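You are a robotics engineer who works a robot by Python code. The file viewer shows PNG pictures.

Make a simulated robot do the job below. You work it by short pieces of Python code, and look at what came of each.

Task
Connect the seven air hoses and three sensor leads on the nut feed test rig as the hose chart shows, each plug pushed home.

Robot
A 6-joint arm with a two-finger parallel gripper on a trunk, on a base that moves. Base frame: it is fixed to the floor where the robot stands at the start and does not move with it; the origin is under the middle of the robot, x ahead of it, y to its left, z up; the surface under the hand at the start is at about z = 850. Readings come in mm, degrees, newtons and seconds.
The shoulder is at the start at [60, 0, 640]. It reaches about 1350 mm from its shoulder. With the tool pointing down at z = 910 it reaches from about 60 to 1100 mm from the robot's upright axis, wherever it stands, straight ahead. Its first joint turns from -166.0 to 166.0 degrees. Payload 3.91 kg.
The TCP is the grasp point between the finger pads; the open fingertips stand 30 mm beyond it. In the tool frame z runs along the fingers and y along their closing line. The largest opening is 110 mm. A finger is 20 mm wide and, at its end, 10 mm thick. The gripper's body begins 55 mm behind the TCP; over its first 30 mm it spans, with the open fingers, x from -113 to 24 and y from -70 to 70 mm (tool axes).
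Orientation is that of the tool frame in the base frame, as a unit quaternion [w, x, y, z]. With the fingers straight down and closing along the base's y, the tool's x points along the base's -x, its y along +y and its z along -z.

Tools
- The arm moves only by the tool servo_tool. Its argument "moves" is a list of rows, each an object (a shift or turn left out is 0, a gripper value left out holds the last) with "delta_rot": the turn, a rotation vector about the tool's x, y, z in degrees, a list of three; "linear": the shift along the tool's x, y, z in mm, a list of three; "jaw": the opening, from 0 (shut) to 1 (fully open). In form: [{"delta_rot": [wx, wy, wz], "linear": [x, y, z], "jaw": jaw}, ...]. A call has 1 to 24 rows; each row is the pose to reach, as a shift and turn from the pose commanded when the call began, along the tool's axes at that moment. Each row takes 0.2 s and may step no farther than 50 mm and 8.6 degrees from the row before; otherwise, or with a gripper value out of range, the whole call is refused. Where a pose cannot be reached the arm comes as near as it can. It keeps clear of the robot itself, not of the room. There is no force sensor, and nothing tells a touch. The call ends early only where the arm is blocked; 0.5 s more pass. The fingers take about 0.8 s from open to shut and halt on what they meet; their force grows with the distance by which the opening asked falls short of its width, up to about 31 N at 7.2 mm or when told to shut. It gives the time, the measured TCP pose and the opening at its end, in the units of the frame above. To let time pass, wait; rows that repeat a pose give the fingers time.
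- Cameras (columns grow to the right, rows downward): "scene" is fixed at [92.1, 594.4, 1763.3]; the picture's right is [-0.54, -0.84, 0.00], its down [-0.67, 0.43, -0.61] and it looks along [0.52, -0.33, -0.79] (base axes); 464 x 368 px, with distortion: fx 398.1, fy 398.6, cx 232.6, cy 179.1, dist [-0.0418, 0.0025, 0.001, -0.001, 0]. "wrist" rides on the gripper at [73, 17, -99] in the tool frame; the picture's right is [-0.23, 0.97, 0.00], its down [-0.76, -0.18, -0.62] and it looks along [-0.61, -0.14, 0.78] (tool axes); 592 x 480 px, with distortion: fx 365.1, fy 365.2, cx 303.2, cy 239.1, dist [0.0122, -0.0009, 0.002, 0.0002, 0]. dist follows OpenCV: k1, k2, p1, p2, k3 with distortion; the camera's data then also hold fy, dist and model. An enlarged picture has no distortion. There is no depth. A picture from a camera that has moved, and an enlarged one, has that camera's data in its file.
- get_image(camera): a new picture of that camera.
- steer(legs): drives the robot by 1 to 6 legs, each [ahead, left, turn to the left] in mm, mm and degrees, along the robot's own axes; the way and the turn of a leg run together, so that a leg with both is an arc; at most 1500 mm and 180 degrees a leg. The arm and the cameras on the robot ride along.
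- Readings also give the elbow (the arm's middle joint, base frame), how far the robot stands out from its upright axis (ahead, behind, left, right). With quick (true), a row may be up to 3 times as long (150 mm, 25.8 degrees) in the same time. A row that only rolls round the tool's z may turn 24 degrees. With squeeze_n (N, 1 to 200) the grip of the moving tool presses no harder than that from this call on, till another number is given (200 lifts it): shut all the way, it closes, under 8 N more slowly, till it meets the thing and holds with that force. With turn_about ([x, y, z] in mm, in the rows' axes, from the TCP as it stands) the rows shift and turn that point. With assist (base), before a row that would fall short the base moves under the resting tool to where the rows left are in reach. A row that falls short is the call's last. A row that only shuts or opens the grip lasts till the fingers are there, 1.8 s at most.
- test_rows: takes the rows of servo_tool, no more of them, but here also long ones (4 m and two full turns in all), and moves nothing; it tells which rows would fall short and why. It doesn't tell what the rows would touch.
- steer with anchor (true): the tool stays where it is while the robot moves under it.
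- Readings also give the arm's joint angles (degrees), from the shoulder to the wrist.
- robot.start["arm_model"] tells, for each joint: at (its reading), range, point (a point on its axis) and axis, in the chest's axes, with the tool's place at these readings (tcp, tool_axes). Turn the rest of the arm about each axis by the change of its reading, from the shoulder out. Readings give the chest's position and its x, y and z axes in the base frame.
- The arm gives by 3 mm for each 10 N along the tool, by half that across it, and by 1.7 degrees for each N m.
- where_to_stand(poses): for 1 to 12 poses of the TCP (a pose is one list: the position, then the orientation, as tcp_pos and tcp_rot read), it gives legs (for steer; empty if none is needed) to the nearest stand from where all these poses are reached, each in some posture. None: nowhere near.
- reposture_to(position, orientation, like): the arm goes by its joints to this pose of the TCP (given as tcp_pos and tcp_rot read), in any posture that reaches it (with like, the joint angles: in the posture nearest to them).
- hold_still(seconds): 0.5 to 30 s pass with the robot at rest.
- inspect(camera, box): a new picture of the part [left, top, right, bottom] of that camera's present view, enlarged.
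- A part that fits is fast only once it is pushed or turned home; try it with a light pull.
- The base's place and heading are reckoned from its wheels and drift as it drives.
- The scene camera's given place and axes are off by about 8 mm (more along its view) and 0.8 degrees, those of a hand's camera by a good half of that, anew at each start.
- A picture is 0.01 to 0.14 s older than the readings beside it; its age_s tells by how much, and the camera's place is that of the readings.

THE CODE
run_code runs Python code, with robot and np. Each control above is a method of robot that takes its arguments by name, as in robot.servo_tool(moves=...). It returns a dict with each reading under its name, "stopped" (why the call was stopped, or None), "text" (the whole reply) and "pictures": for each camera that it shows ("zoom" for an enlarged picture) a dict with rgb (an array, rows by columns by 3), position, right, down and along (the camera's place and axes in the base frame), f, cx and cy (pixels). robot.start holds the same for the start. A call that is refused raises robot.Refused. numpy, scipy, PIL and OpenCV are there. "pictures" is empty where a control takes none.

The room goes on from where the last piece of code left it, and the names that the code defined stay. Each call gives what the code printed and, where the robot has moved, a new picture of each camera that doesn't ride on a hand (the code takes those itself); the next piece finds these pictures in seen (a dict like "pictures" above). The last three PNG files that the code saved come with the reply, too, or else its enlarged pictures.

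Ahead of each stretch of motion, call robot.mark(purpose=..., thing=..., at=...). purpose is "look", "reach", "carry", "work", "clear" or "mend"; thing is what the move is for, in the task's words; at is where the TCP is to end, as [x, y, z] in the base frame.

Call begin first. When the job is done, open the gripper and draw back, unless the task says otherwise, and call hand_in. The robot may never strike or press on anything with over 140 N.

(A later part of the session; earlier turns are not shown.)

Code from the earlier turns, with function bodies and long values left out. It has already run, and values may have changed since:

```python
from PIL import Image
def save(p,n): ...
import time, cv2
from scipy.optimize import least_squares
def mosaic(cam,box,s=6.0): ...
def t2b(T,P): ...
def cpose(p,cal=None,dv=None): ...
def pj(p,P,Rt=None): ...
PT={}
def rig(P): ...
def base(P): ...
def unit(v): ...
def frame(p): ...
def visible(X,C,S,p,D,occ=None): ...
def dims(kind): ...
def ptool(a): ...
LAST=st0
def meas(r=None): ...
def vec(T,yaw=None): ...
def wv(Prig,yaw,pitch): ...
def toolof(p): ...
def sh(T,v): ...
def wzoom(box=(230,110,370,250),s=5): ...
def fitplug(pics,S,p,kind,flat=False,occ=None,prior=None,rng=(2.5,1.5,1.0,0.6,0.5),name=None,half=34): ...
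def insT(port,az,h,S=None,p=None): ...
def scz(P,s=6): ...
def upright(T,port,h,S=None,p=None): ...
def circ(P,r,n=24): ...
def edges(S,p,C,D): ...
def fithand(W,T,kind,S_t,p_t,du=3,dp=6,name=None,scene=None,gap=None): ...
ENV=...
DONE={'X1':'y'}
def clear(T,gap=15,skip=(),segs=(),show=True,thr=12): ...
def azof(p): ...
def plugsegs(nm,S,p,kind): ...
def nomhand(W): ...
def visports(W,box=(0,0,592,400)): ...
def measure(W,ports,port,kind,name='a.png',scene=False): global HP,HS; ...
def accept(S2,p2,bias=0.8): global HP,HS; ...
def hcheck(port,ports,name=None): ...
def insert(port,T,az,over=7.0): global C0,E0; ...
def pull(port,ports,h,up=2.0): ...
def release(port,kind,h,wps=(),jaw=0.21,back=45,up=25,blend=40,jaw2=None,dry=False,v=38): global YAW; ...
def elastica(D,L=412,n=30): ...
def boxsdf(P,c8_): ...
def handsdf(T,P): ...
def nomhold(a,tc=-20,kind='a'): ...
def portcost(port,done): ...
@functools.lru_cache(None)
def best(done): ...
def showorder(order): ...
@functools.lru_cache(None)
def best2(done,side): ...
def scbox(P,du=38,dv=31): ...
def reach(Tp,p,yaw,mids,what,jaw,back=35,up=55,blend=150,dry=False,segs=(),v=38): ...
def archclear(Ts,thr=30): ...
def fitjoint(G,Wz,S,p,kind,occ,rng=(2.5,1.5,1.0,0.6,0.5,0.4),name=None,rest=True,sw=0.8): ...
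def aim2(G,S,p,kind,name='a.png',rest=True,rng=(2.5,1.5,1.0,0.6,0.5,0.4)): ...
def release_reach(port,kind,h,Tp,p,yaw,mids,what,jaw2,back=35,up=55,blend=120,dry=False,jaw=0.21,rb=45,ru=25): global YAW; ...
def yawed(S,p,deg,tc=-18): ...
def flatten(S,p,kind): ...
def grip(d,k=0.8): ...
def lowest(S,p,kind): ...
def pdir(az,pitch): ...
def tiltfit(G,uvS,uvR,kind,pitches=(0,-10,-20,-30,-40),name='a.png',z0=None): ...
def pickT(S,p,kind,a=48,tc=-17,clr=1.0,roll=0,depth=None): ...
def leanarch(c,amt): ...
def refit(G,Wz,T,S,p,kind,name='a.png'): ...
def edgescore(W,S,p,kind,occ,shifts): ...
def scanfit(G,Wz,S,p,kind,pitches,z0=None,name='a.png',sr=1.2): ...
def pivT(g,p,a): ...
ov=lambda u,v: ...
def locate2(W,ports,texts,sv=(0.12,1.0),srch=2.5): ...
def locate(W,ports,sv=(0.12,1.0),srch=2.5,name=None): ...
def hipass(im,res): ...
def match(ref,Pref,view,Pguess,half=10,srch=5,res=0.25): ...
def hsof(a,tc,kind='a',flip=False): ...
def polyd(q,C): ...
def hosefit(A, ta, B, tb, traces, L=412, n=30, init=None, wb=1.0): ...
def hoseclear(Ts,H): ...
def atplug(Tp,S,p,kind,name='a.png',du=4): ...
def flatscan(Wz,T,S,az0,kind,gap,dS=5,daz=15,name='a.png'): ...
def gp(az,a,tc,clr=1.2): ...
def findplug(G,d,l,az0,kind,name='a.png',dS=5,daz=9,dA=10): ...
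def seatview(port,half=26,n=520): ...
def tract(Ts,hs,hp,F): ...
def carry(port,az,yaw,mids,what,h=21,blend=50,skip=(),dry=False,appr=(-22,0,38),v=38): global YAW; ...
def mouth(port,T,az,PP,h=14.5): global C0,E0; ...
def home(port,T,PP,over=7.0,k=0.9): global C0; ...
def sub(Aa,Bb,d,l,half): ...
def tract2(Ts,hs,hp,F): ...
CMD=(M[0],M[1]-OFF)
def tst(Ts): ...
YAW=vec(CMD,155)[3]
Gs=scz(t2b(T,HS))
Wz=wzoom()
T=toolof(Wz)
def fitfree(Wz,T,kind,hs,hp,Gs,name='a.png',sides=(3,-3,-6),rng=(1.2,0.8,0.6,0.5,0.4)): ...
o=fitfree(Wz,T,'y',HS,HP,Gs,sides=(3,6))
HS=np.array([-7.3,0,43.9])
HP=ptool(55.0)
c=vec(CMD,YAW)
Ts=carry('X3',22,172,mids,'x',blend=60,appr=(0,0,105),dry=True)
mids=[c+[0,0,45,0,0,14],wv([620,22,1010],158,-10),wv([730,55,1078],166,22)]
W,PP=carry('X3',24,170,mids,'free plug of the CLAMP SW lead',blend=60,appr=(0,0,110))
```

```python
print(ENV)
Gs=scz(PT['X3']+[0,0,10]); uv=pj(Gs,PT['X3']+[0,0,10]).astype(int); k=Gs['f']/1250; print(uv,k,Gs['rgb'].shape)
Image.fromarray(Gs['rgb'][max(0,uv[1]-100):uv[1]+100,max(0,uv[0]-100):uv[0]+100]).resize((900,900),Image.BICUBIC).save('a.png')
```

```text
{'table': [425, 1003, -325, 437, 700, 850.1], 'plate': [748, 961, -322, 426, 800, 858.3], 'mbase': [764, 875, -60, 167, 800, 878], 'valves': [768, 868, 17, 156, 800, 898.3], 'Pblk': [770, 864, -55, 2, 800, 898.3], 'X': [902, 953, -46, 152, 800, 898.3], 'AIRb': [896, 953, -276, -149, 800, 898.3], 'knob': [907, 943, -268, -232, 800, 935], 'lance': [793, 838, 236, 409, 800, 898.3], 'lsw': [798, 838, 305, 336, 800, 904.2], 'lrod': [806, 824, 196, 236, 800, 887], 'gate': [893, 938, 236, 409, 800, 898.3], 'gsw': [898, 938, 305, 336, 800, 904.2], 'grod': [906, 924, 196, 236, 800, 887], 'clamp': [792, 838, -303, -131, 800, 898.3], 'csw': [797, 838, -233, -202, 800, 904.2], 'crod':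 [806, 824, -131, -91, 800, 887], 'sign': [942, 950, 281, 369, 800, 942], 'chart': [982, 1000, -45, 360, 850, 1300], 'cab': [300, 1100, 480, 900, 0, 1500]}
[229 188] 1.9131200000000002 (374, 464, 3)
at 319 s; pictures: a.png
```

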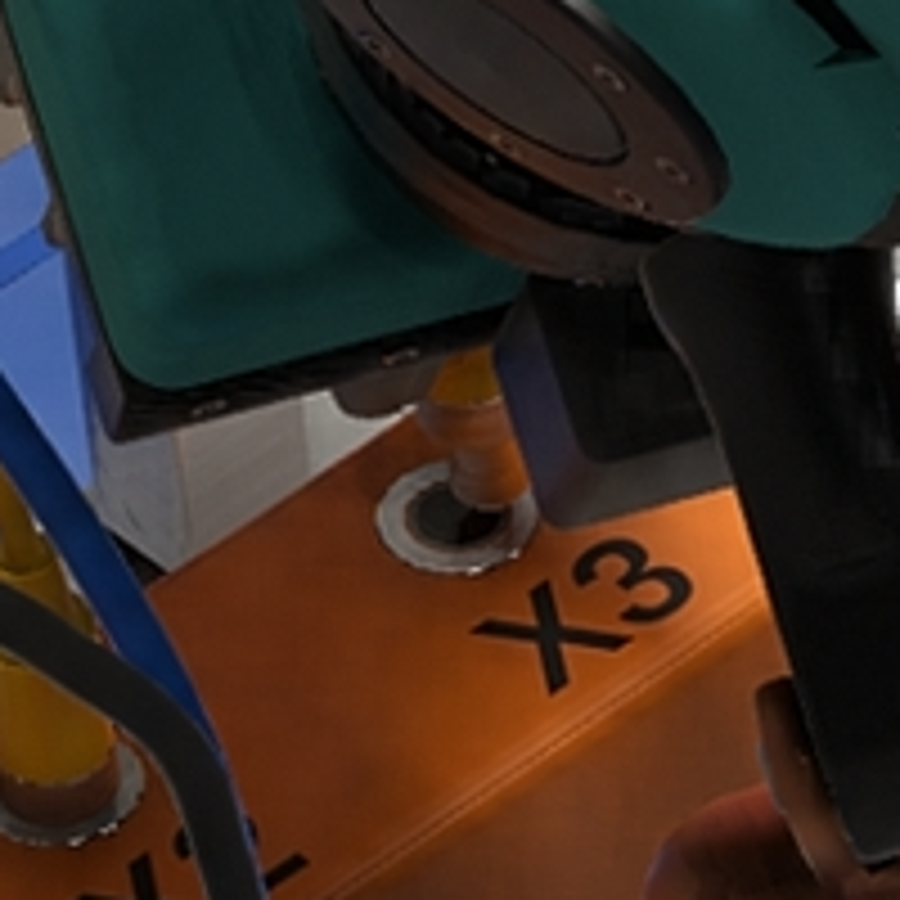

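```python
DN=np.array([0,0,-1.])
def handmask(W,X):
    R,t=cpose(W); c=(X-t)@R; u=365.1*c[:,0]/c[:,2]+303.2; v=365.2*c[:,1]/c[:,2]+239.1
    return (v<np.where(u<565,357-(u-40)*0.156,275)-4)&(u>3)&(u<589)&(v>3)
def locate3(W,plugs,rings,segs=(),sv=(0.12,1.2),rng=(2.5,1.5,1.0,0.6,0.5),name=None,rr=10.3,held='y',dv0=None):
    W['dv']=np.zeros(6); T0=toolof(W); tm=(T0[1]+meas()[1])/2; d0=np.r_[0,0,0,tm-T0[1]]; W['dv']=(d0 if dv0 is None else dv0).copy()
    im=cv2.GaussianBlur(W['rgb'].astype(np.float32),(0,0),0.9)
    for rg in rng:
        T=toolof(W); C=cpose(W)[1]; Xs=[];Tg=[];Ws=[]
        for k in plugs:
            D=dims(DONE[k]); E=edges(PT[k],DN,C,D); X=np.array([PT[k]+e[0]*DN+e[1] for e in E]); ok=visible(X,C,PT[k],DN,D,(T,LAST['finger_gap']))&(X[:,2]>PT[k][2]+0.5)
            Xs.append(X[ok]); Tg.append(np.array([e[2] for e in E])[ok]); Ws.append(0.6*np.array([e[3] for e in E])[ok])
        for k in rings:
            X=circ(PT[k],rr,60); tg=np.cross([0,0,1],X-PT[k])/rr
            ok=visible(X,C,t2b(T,HS),T[0]@HP,dims(held),(T,LAST['finger_gap']))
            if k in DONE: ok&=visible(X,C,PT[k],DN,dims(DONE[k]),None)
            Xs.append(X[ok]); Tg.append(tg[ok]); Ws.append(np.ones(ok.sum()))
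        for a,b in segs:
            a,b=base(a),base(b); X=np.linspace(a,b,int(np.linalg.norm(b-a)/2)); ok=visible(X,C,t2b(T,HS),T[0]@HP,dims(held),(T,LAST['finger_gap']))
            Xs.append(X[ok]); Tg.append(np.tile(unit(b-a),(ok.sum(),1))); Ws.append(0.7*np.ones(ok.sum()))
        X=np.vstack(Xs); tg=np.vstack(Tg); w=np.concatenate(Ws); ok=handmask(W,X); X,tg,w=X[ok],tg[ok],w[ok]
        k=W['f']/np.linalg.norm(X-C,axis=1); q=pj(W,X); tq=pj(W,X+0.1*tg)-q; tq/=np.linalg.norm(tq,axis=1,keepdims=True); n=np.stack([-tq[:,1],tq[:,0]],1)
        ss=np.linspace(-1,1,41); pr=0
        for j in (-0.3,0,0.3):
            Q=q[:,None]+(ss[None,:]*(rg*k)[:,None])[...,None]*n[:,None]+j*(k[:,None]*tq)[:,None]
            pr=pr+cv2.remap(im,Q[...,0].astype(np.float32),Q[...,1].astype(np.float32),cv2.INTER_LINEAR)/3
        g=np.linalg.norm(np.gradient(np.sqrt(pr+10),axis=1),axis=2)/(rg/20); g=cv2.GaussianBlur(g.astype(np.float32),(5,1),1.0)
        gi=(g*np.exp(-0.5*ss**2)).argmax(1); gm=g[np.arange(len(g)),gi]; w=w*np.clip(gm/3,0,1)*((gi>0)&(gi<40)); qq=q+(ss[gi]*rg*k)[:,None]*n
        def f(dv):
            e=((pj(W,X,cpose(W,None,dv))-qq)*n).sum(1)/k/0.25
            return np.concatenate([w*np.sign(e)*1.5*np.sqrt(np.log1p((e/1.5)**2)),3*dv[:3]/sv[0],3*(dv-d0)[3:]/sv[1]])
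        W['dv']=least_squares(f,W['dv']).x
    e=((pj(W,X)-qq)*n).sum(1)/k; print('  fix',rig(W['dv'][3:]-d0[3:]),rig(W['dv'][:3]),'n',len(X),'mad %.2f'%np.median(np.abs(e[w>0.3])))
    if name:
        I=W['rgb'].copy(); q=pj(W,X); lo=np.maximum(q.min(0)-40,0).astype(int); hi=(q.max(0)+40).astype(int)
        I=cv2.resize(I[lo[1]:hi[1],lo[0]:hi[0]],None,fx=2,fy=2,interpolation=cv2.INTER_CUBIC); I=(255*(I/255.)**0.7).astype(np.uint8)
        for u in q: cv2.circle(I,tuple(int(round(x)) for x in (u-lo+0.5)*2-0.5),1,(0,255,0),-1)
        Image.fromarray(I).save(name)
locate3(W,['X1','X2'],['X1','X2','X3'],name='a.png'); T=toolof(W); print(rig(T[1]-CMD[1]), rig(t2b(T,HS+12*HP)-PT['X3']))
```

```text
fix [-0.63  0.11 -0.81] [-0.03  0.03  0.  ] n 243 mad 0.21
[-2.86 -1.75 -3.68] [-0.27 -1.79  4.26]
at 319 s; pictures: a.png
```

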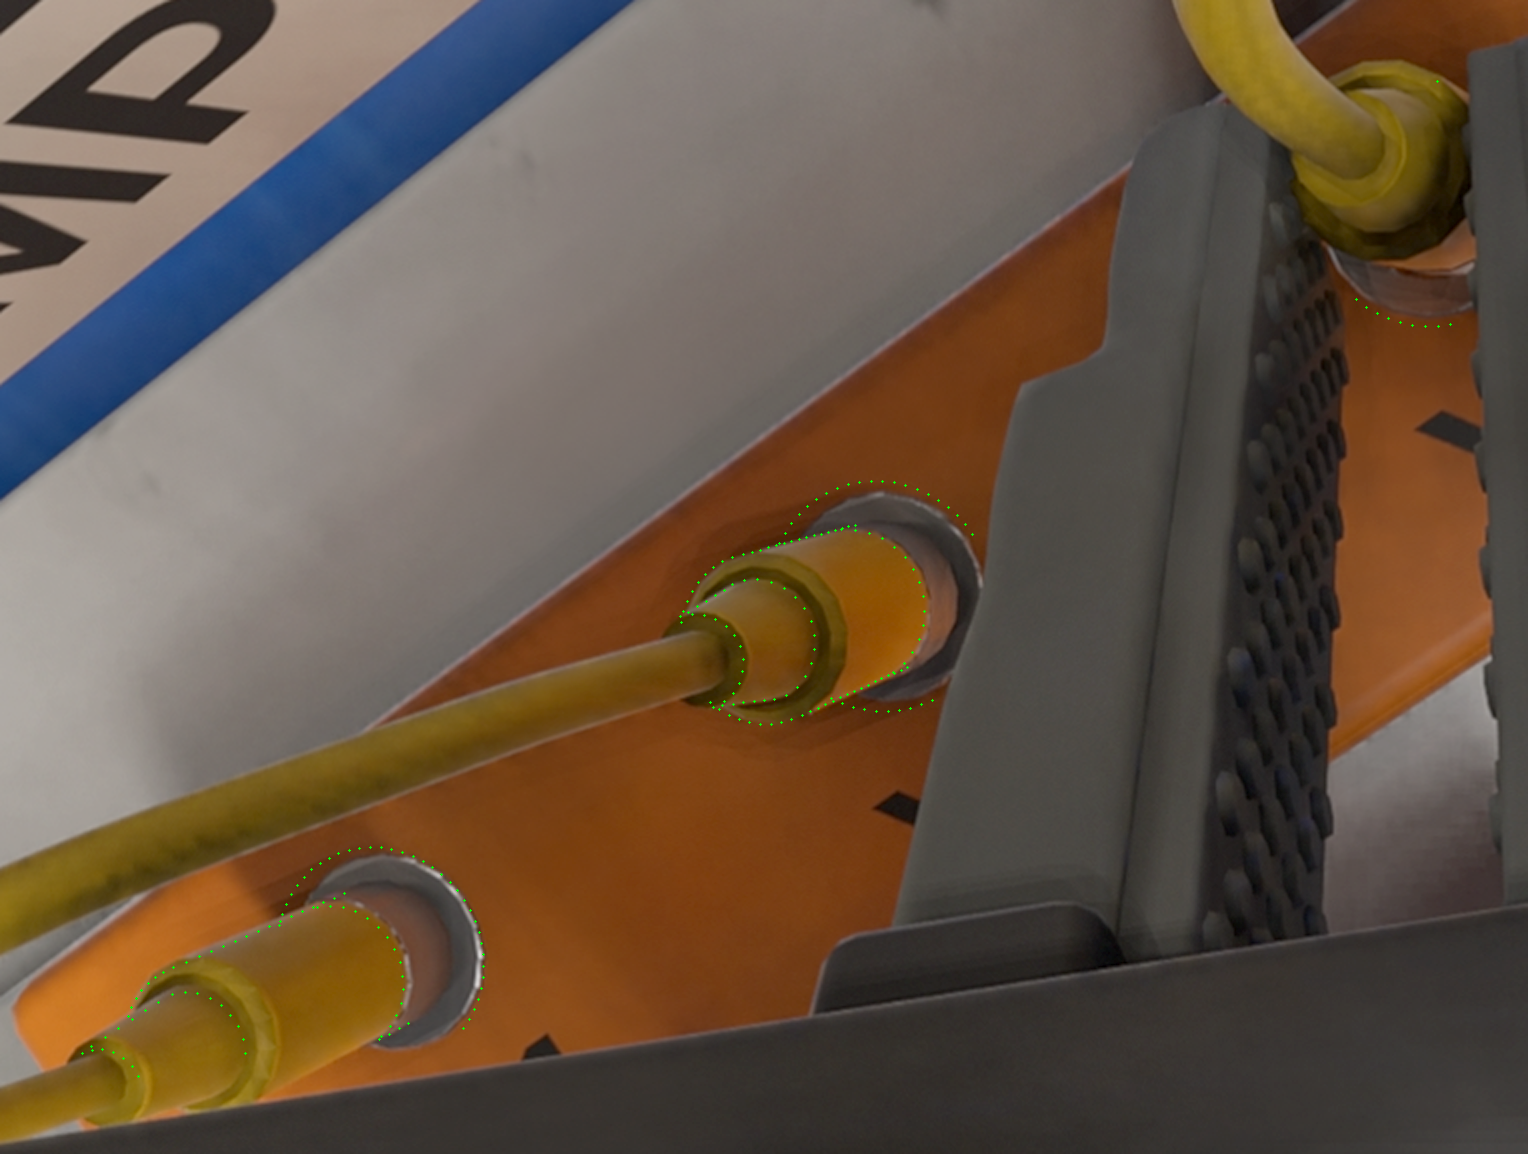

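```python
locate3(W,['X1','X2'],['X1','X2','X3'],name='b.png',rr=9.3); T=toolof(W); print(rig(T[1]-CMD[1]), rig(t2b(T,HS+12*HP)-PT['X3']))
Wz=wzoom(); Wz['dv']=W['dv']
S2,p2=fithand(Wz,T,'y',HS,HP,du=2,dp=4.5,name='a.png',scene=Gs)
print('tip',rig(t2b(T,S2+12*p2)-PT['X3']))
def showpin(Gs,port,S,p,kind,name='c.png',half=26):
    uv=pj(Gs,PT[port]+[0,0,10]); k=Gs['f']/np.linalg.norm(cpose(Gs)[1]-PT[port]); r=int(half*k); o=(uv-r).astype(int); s=900/(2*r)
    I=cv2.resize(Gs['rgb'][o[1]:o[1]+2*r,o[0]:o[0]+2*r],(900,900),interpolation=cv2.INTER_CUBIC); I=(255*(I/255.)**0.65).astype(np.uint8)
    D=dims(kind); E=edges(S,p,cpose(Gs)[1],D); X=np.array([S+e[0]*p+e[1] for e in E]); X=X[visible(X,cpose(Gs)[1],S,p,D,None)]
    for P,c in ((X,(255,0,255)),(circ(PT[port],9.3,40),(0,255,0))):
        for u in pj(Gs,P): cv2.circle(I,tuple(int(round(x)) for x in (u-o+0.5)*s-0.5),2,c,-1)
    Image.fromarray(I).save(name)
showpin(Gs,'X3',t2b(T,S2),T[0]@p2,'y'); print(dims('y'))
```

```text
fix [-0.61 -0.37  0.81] [0.02 0.   0.04] n 247 mad 0.11
[-2.8  -2.1  -2.04] [-0.18 -2.09  5.9 ]
grid a 58.8 u 0.70 y -0.3 score 2.34 (alt a 55.0: 2.15) -> a 59.2 S [-5.67 -0.34 44.85] side -0.3
tip [ 2.5  -2.84  6.09]
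{'rb': 6.7, 'rp': 4.2, 'r1': 4.8, 'r2': 3.5}
at 319 s; pictures: b.png, a.png, c.png
```

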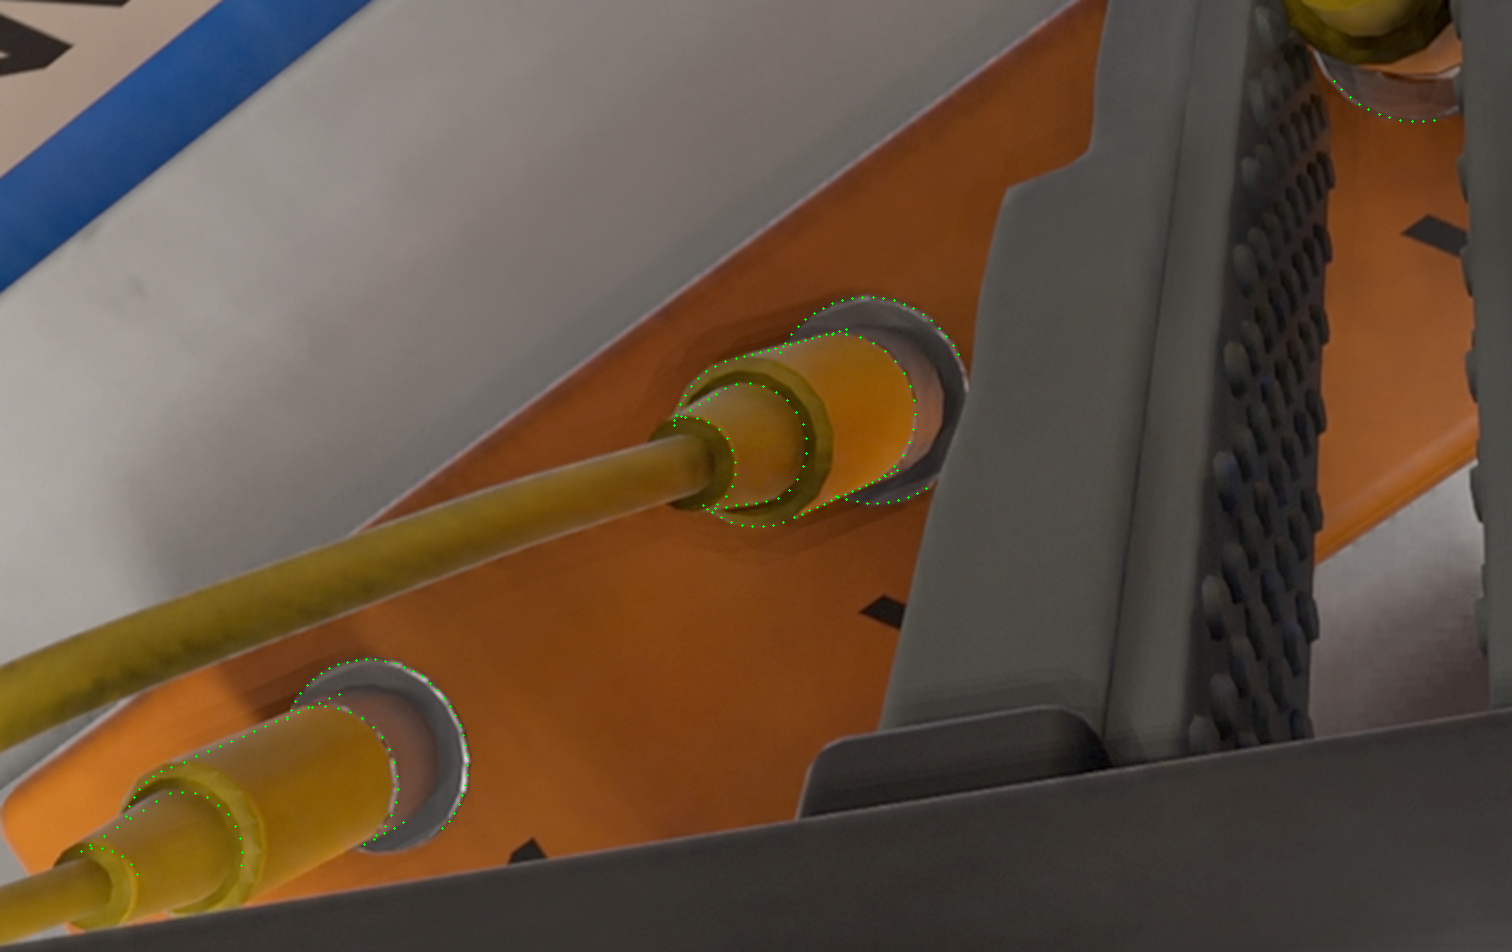

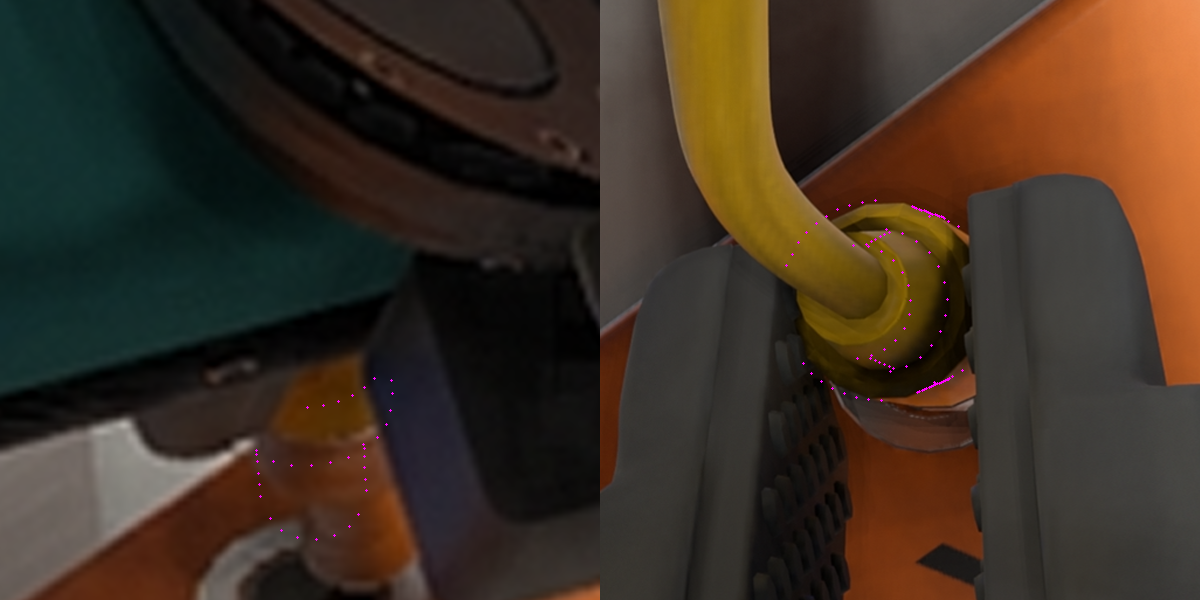

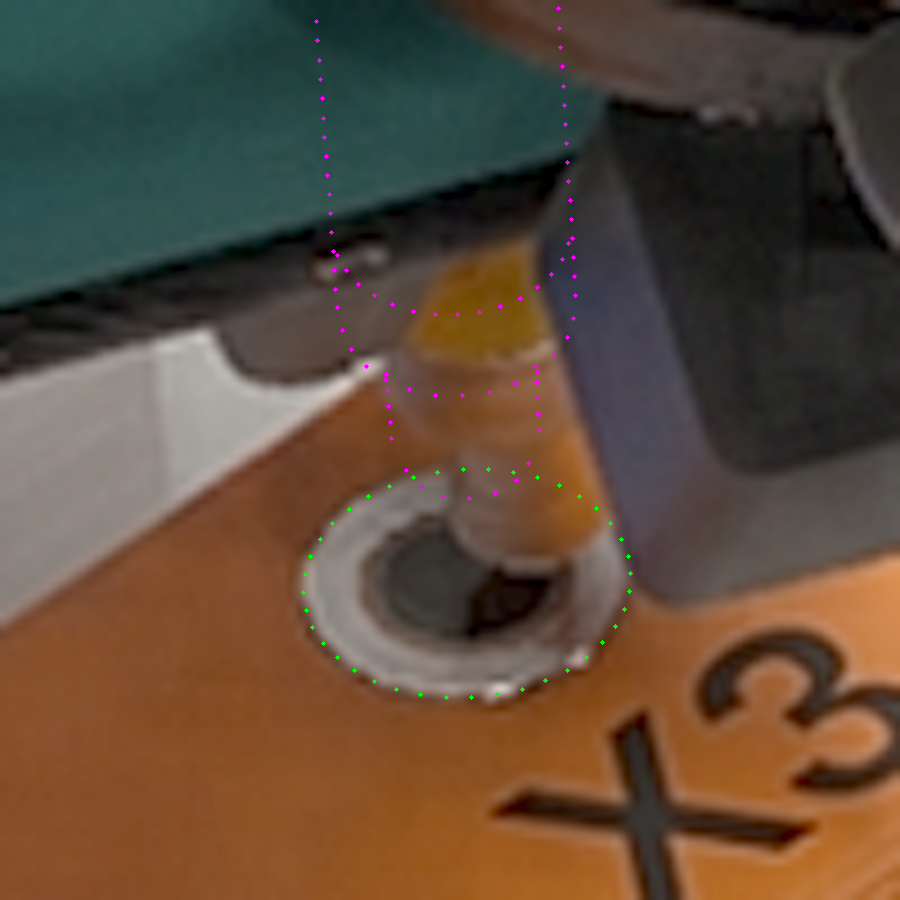

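```python
def pinpx(Gs,port,xy,half=26):
    uv=pj(Gs,PT[port]+[0,0,10]); k=Gs['f']/np.linalg.norm(cpose(Gs)[1]-PT[port]); r=int(half*k); o=(uv-r).astype(int); s=900/(2*r)
    return (np.array(xy,float)+0.5)/s-0.5+o
def lowest(Gs,S,p,t,r):
    a,b=frame(p); X=S+t*p+r*np.array([a*np.cos(u)+b*np.sin(u) for u in np.linspace(0,6.283,90)]); q=pj(Gs,X); c=pj(Gs,S+t*p); return np.array([c[0],q[:,1].max()])
tipq=pinpx(Gs,'X3',(530,570)); colq=pinpx(Gs,'X3',(492,361))
Eg=edges(PT['X3'],DN,cpose(Gs)[1],dims('y')); print(sorted(set((round(e[0],1),round(float(np.linalg.norm(e[1])),1)) for e in Eg if abs(e[2]@DN)<0.5)))
def prior(S_,p_):
    St,Pt=(S_-T[1])@T[0],p_@T[0]; gpt=St-20*Pt
    return np.concatenate([(lowest(Gs,S_,p_,12,3.3)-tipq)/Gs['f']*1250/0.1,[(gpt[1])/0.1,((gpt-(HS-20*HP))@HP)/0.3]])
tiles=[]
for a0 in (49,52):
    p_=ptool(a0); S_,P_,c_=fitplug([Wz],t2b(T,HS-20*HP+20*p_),T[0]@p_,'y',occ=(T,LAST['finger_gap']),prior=prior,rng=(1.2,0.8,0.6,0.5,0.4),half=16); tiles.append(c_)
    St,Pt=(S_-T[1])@T[0],P_@T[0]; print(St,'a %.1f side %.1f'%(np.degrees(np.arctan2(Pt[2],-Pt[0])),np.degrees(Pt[1])),'tip',rig(S_+12*P_-PT['X3']),'grip',St-20*Pt,HS-20*HP)
Image.fromarray(np.hstack(tiles)).save('a.png'); showpin(Gs,'X3',S_,P_,'y')
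```

```text
[(-25.5, 6.3), (-25.5, 6.4), (-7, 6.7), (-0.3, 6.6), (11.3, 3.7)]
[-9.61  0.67 42.43] a 48.2 side 2.0 tip [-4.41 -1.42  5.89] grip [ 3.71 -0.04 27.52] [ 4.17  0.   27.52]
[-9.38  1.   44.13] a 50.9 side 2.4 tip [-3.02 -2.48  4.57] grip [ 3.22  0.15 28.62] [ 4.17  0.   27.52]
at 319 s; pictures: a.png, c.png
```

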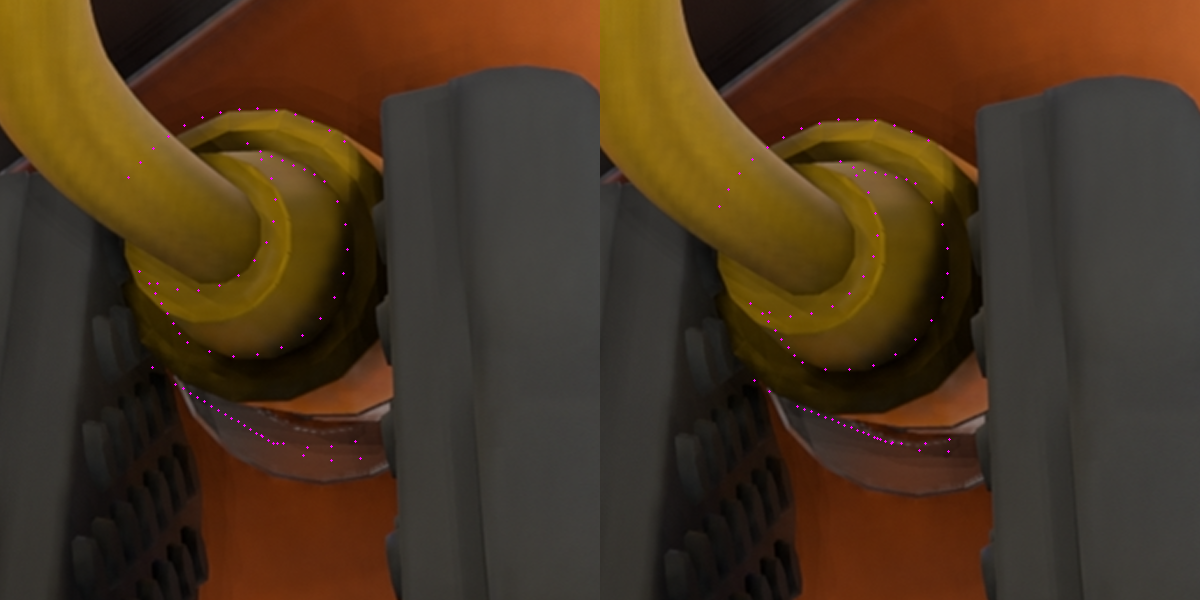

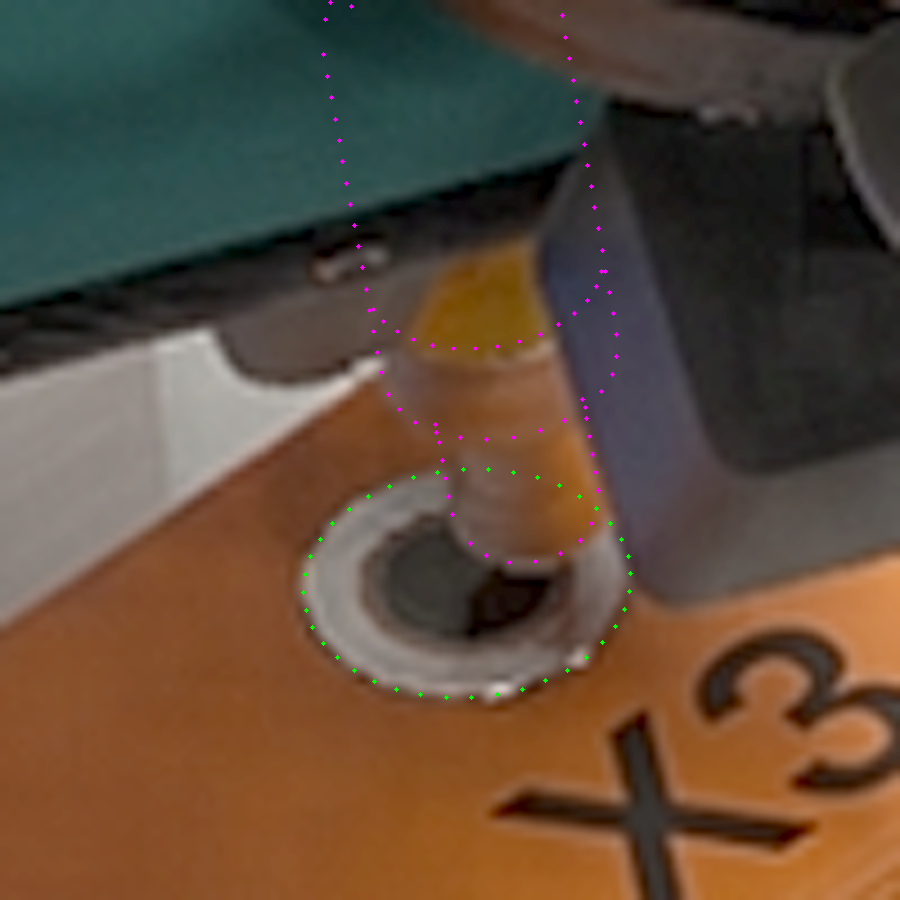

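```python
def wcrop(Wz,P,half=13,n=1100):
    uv=pj(Wz,P); k=Wz['f']/np.linalg.norm(cpose(Wz)[1]-P); r=int(half*k); o=(uv-r).astype(int); s=n/(2*r)
    M=np.array([[s,0,(-o[0]+0.5)*s-0.5],[0,s,(-o[1]+0.5)*s-0.5]]); I=cv2.warpAffine(Wz['rgb'],M,(n,n),flags=cv2.INTER_CUBIC)
    return (255*(I/255.)**0.55).astype(np.uint8),M
Wc=mosaic('wrist',[265,160,345,225],6); Wc['dv']=W['dv']; Wc['cam']='wrist'
I,M=wcrop(Wc,t2b(T,HS-20*HP))
for r in (9.3,6.3,5.0):
    for u in pj(Wc,circ(PT['X3'],r,60)): cv2.circle(I,tuple(int(x) for x in M@np.r_[u,1]),2,(0,255,0),-1)
for x in range(0,1100,100):
    cv2.line(I,(x,0),(x,12),(255,255,255),2); cv2.line(I,(0,x),(12,x),(255,255,255),2)
Image.fromarray(I).save('a.png')
```

```text
at 319 s; pictures: a.png
```

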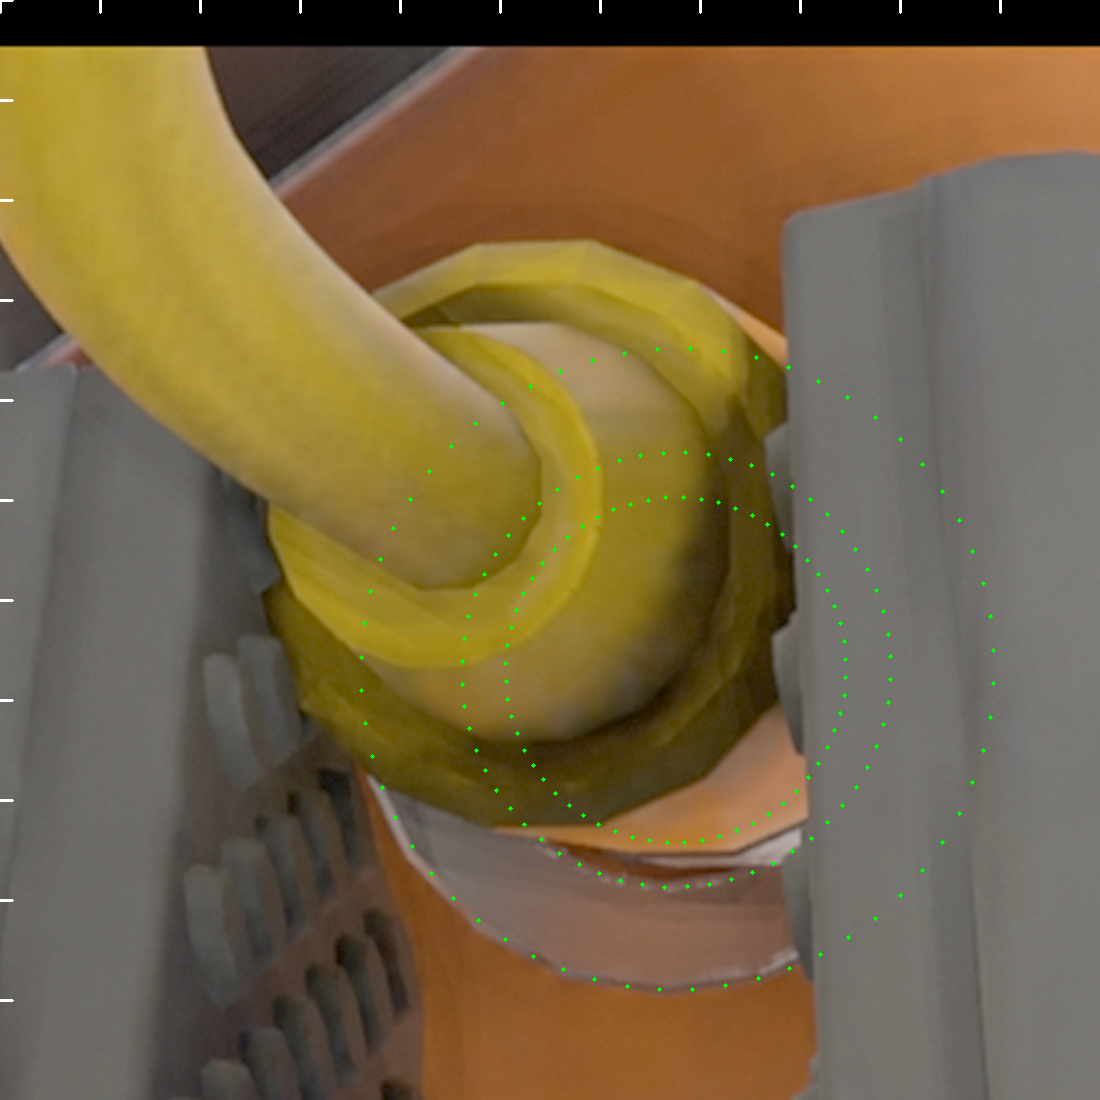

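```python
Mi=cv2.invertAffineTransform(M)
MP=[(-24.8,6.65,[(380,292),(478,245),(590,241),(700,280),(265,595),(302,705),(400,785),(500,827),(600,823),(700,780),(778,705)]),
    (-36,3.6,[(465,330),(525,357),(578,410),(602,485),(590,560),(545,625),(475,660),(400,662),(330,635),(285,575),(268,510)]),
    (-26,4.9,[(545,323),(640,355),(700,415),(728,500),(728,580),(700,660),(640,715),(560,740),(480,735)]),
    (-7,6.65,[(690,853),(735,851),(805,825)]),(-0.3,6.6,[(735,866),(770,864),(800,852)])]
def cdist(pic,S,p,t,r,pts):
    a,b=frame(p); u=np.linspace(0,2*np.pi,721)[:,None]; q=pj(pic,S+t*p+r*(a*np.cos(u)+b*np.sin(u))); c=pj(pic,S+t*p); k=pic['f']/np.linalg.norm(cpose(pic)[1]-S-t*p); out=[]
    for x in pts:
        i=np.argmin(np.linalg.norm(q[:-1]-x,axis=1)); tq=unit(q[i+1]-q[i]); n=np.array([-tq[1],tq[0]]); n*=np.sign(n@(q[i]-c)); out.append((x-q[i])@n/k)
    return np.array(out)
SP=[(11.3,3.9,[(455,525),(480,553),(530,570),(575,558),(600,530)]),(-7,6.7,[(425,351),(490,361),(548,347)]),(-0.3,6.6,[(395,400),(420,432)])]
def manfit(ws,freeR=True):
    def un(x): return np.array(x[:3]),unit(ptool(x[3])+[0,np.radians(x[4]),0])
    def f(x):
        s,p=un(x); S_,P_=t2b(T,s),T[0]@p; r=[]
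        for i,(t,rr,pts) in enumerate(MP): r.append(cdist(Wc,S_,P_,t,rr+(x[5+i] if i in(1,2) else 0),np.array(pts)@Mi[:,:2].T+Mi[:,2])/0.1)
        for t,rr,pts in SP: r.append(ws*cdist(Gs,S_,P_,t,rr,pinpx(Gs,'X3',pts))/0.3)
        r.append([((s-20*p)-(HS-20*HP))@HP/1.0]); r.append(x[5:]/0.3); return np.concatenate(r)
    o=least_squares(f,np.r_[HS,53,2,0,0,0],diff_step=1e-3,x_scale=1); s,p=un(o.x); print(ws,o.x,'rms',np.sqrt((o.fun**2).mean()).round(2),'tip',rig(t2b(T,s+12*p)-PT['X3']),'grip',s-20*p); return s,p,o
s,p,o=manfit(0); s,p,o=manfit(1); print(o.fun.round(1)); showpin(Gs,'X3',t2b(T,s),T[0]@p,'y')
```

```text
0 [-7.96  1.85 43.65 53.6   3.39  0.   -0.04 -0.24] rms 0.67 tip [-2.11 -4.03  5.76] grip [ 3.89  0.67 27.58]
1 [-9.35  1.46 45.76 53.27  3.33  0.    0.03 -0.15] rms 1.02 tip [-1.95 -3.67  3.24] grip [ 2.59  0.3  29.76]
[ 2.1  2.4  2.   2.4  0.   1.4 -1.2  0.2  0.2  0.4  1.  -1.  -1.4 -0.4  0.4  0.7  0.8  0.1 -0.1  0.9  0.2  0.1  0.3 -0.1 -0.3 -1.2 -0.4  1.4  1.  -0.2 -0.6
 -0.9  0.1  0.3  0.7  1.2 -0.   1.7  0.2  1.1  1.3  0.8 -0.4  0.3  0.7 -0.3  0.5  2.7  0.   0.1 -0.5]
at 319 s; pictures: c.png
```

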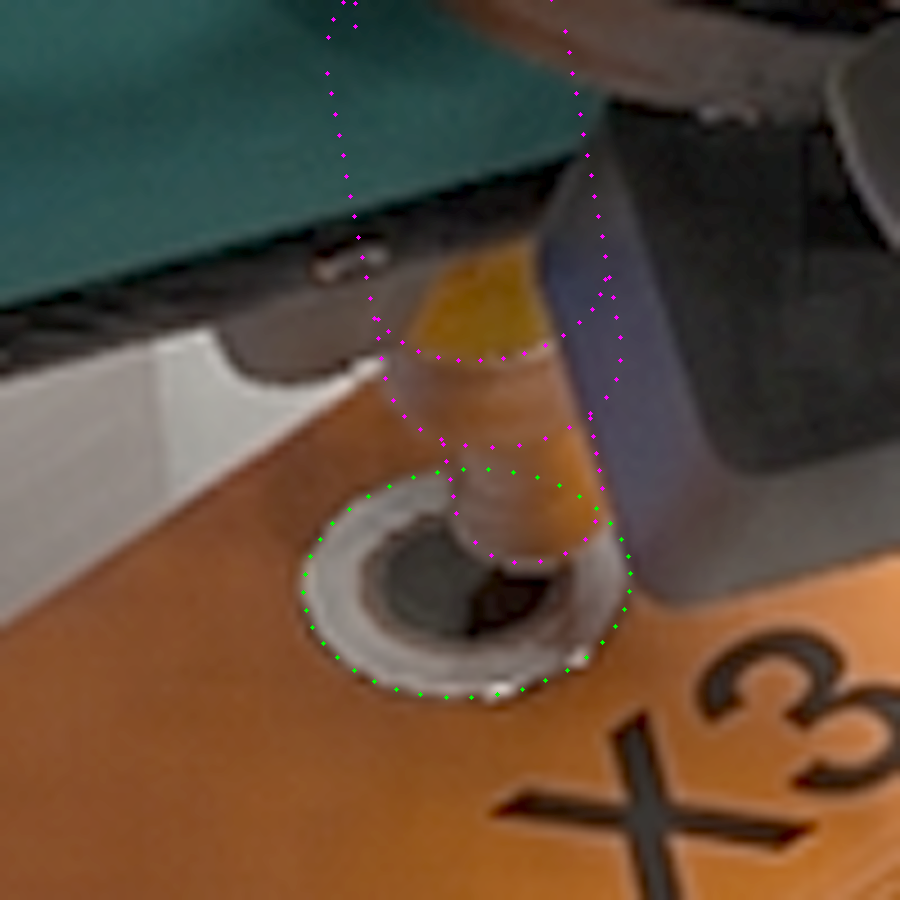

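```python
_locate_old=locate
def locate(W,ports,*a,**k):
    if 'fn' in ports: return ports['fn'](W)
    return _locate_old(W,ports,*a,**k)
tipt=np.array([-8.6,1.65,44.6])+12*unit(ptool(53.4)+[0,0.058,0])
HP=unit(ptool(53.8)+[0,0.03,0]); HS=tipt-12*HP
PP={'fn':lambda W: locate3(W,['X1','X2'],['X1','X2','X3'],rr=9.3)}
Th=upright(T,'X3',0); archclear([Th]); clear(sh(Th,[0,0,-1]),14)
W,T,h=mouth('X3',T,24,PP)
Gs=scz(PT['X3']+[0,0,10]); showpin(Gs,'X3',t2b(T,HS),T[0]@HP,'y')
```

```text
arches {'X2': (26, 0), 'P': (2, 0), '2A': (12, 0), '2B': (15, 0)}
{('copper', 'valves'): 4.6, ('fing', 'X'): 9.0, ('copper', 'plug 2B'): 10.2}
{('copper', 'valves'): 4.6}
t 319.9 tcp [920.45   0.55 953.1 ] err [-1.07 -2.03 -2.33] [-0.1   0.46 -0.09] gap 12.0 q [ -18.4   15.6   87.1  -21.4   46.1 -140.1]
  fix [-1.45  0.37  0.69] [0.04 0.03 0.05] n 228 mad 0.11
  h [-0.42 -0.32 15.43] defl [-2.96 -2.26 -1.03] [-0.17  0.53 -0.09]
tip [-0.49 -0.35  3.43]
at 320 s; pictures: scene, w.png, c.png
```

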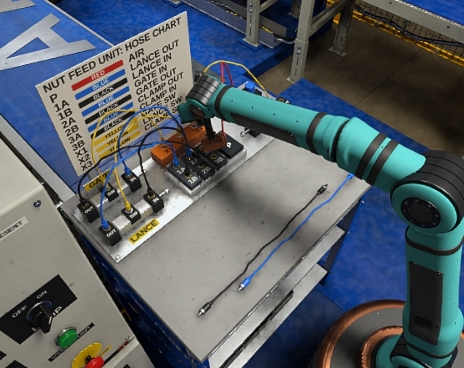

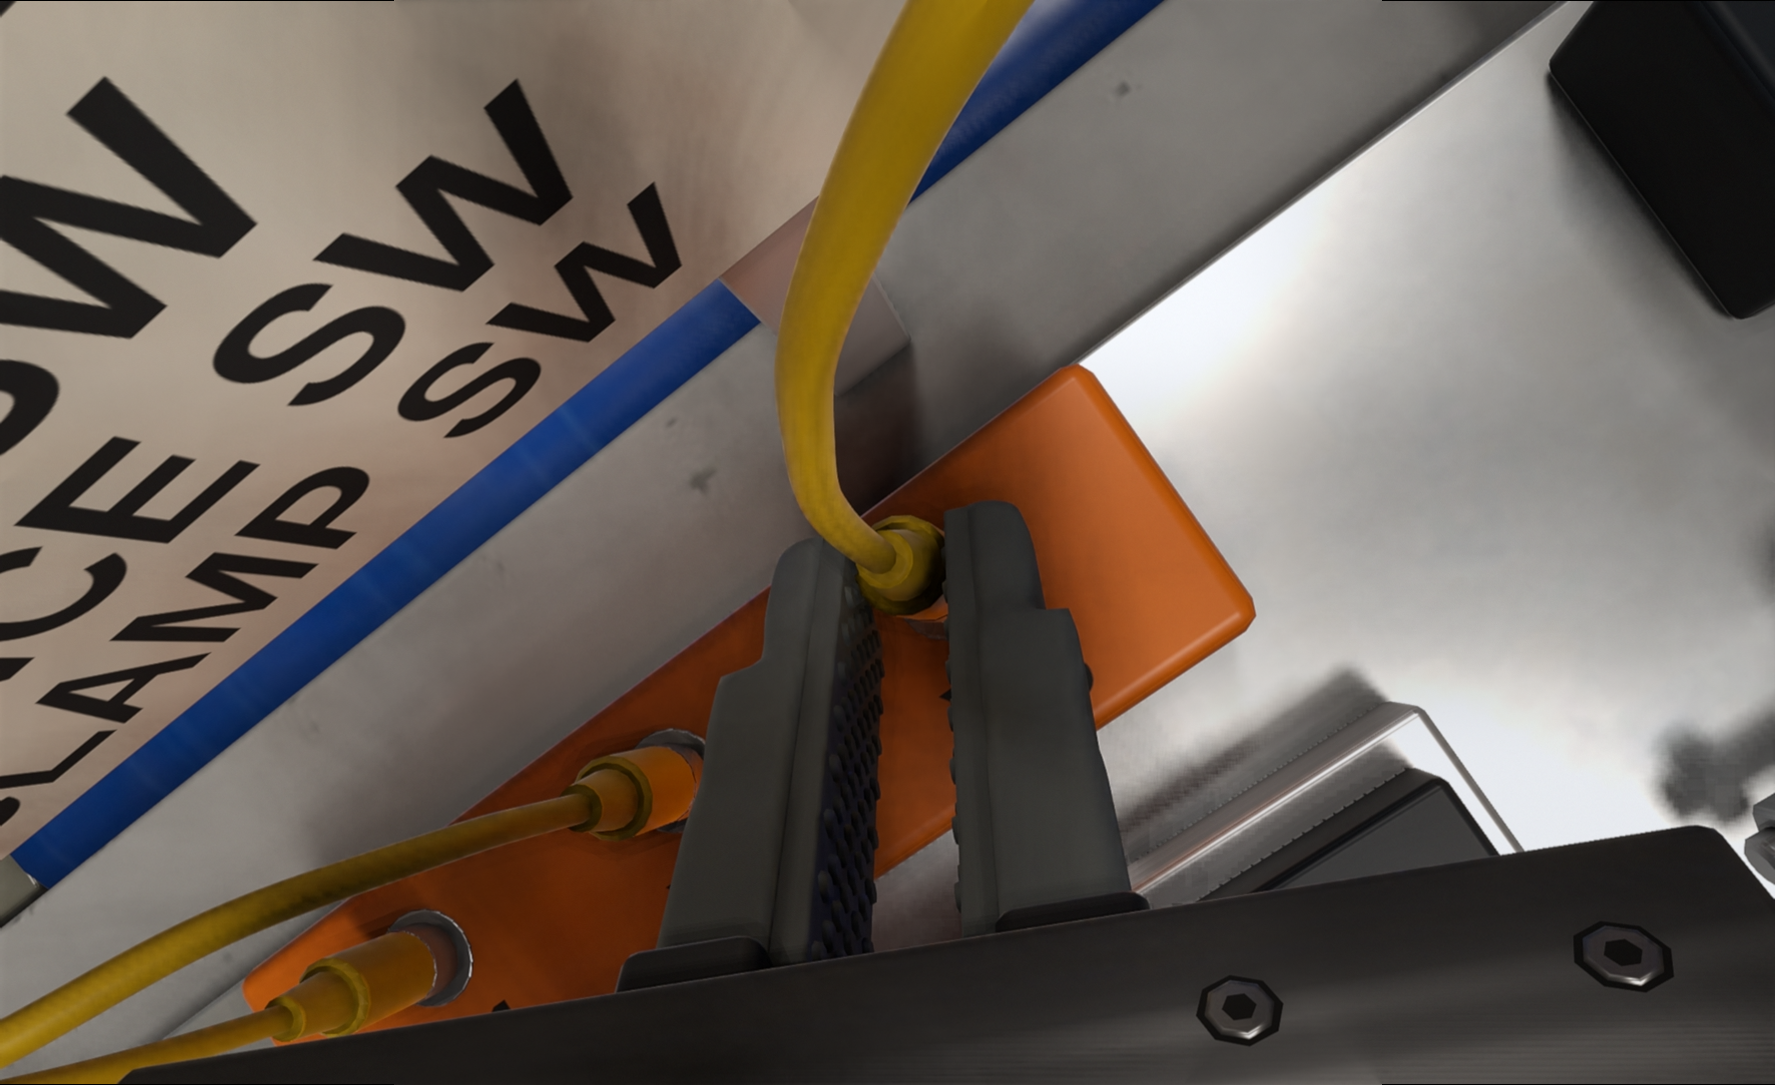

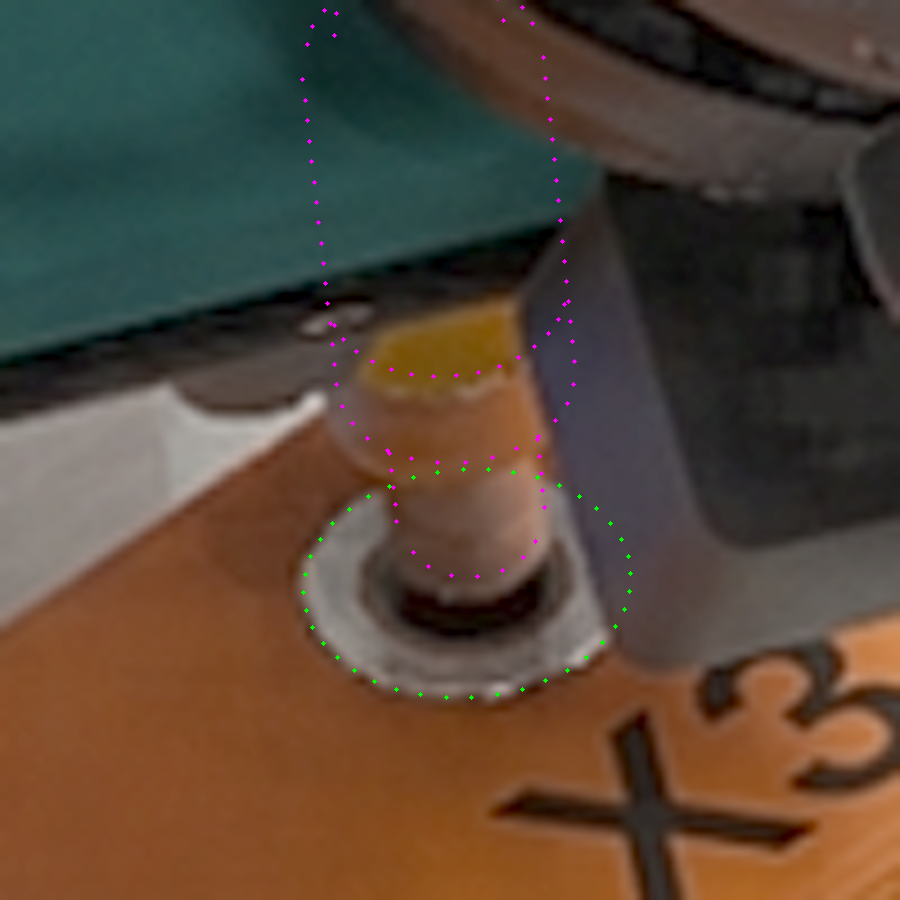

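```python
HS=HS+1.2*HP
W,T,h=home('X3',T,PP)
Gs=scz(PT['X3']+[0,0,10]); showpin(Gs,'X3',t2b(T,HS),T[0]@HP,'y')
```

```text
t 321.4 tcp [919.41   0.08 938.9 ] err [-4.   -1.9   4.79] [-0.09  0.19 -0.11] gap 12.0 q [ -18.4   15.8   88.6  -22.1   44.  -139. ]
  fix [-0.69  0.52  0.89] [0.05 0.   0.02] n 216 mad 0.11
  h [-0.29  0.21  0.43] defl [-5.22 -1.3   6.32] [-0.16  0.2   0.02]
at 321 s; pictures: scene, w.png, c.png
```

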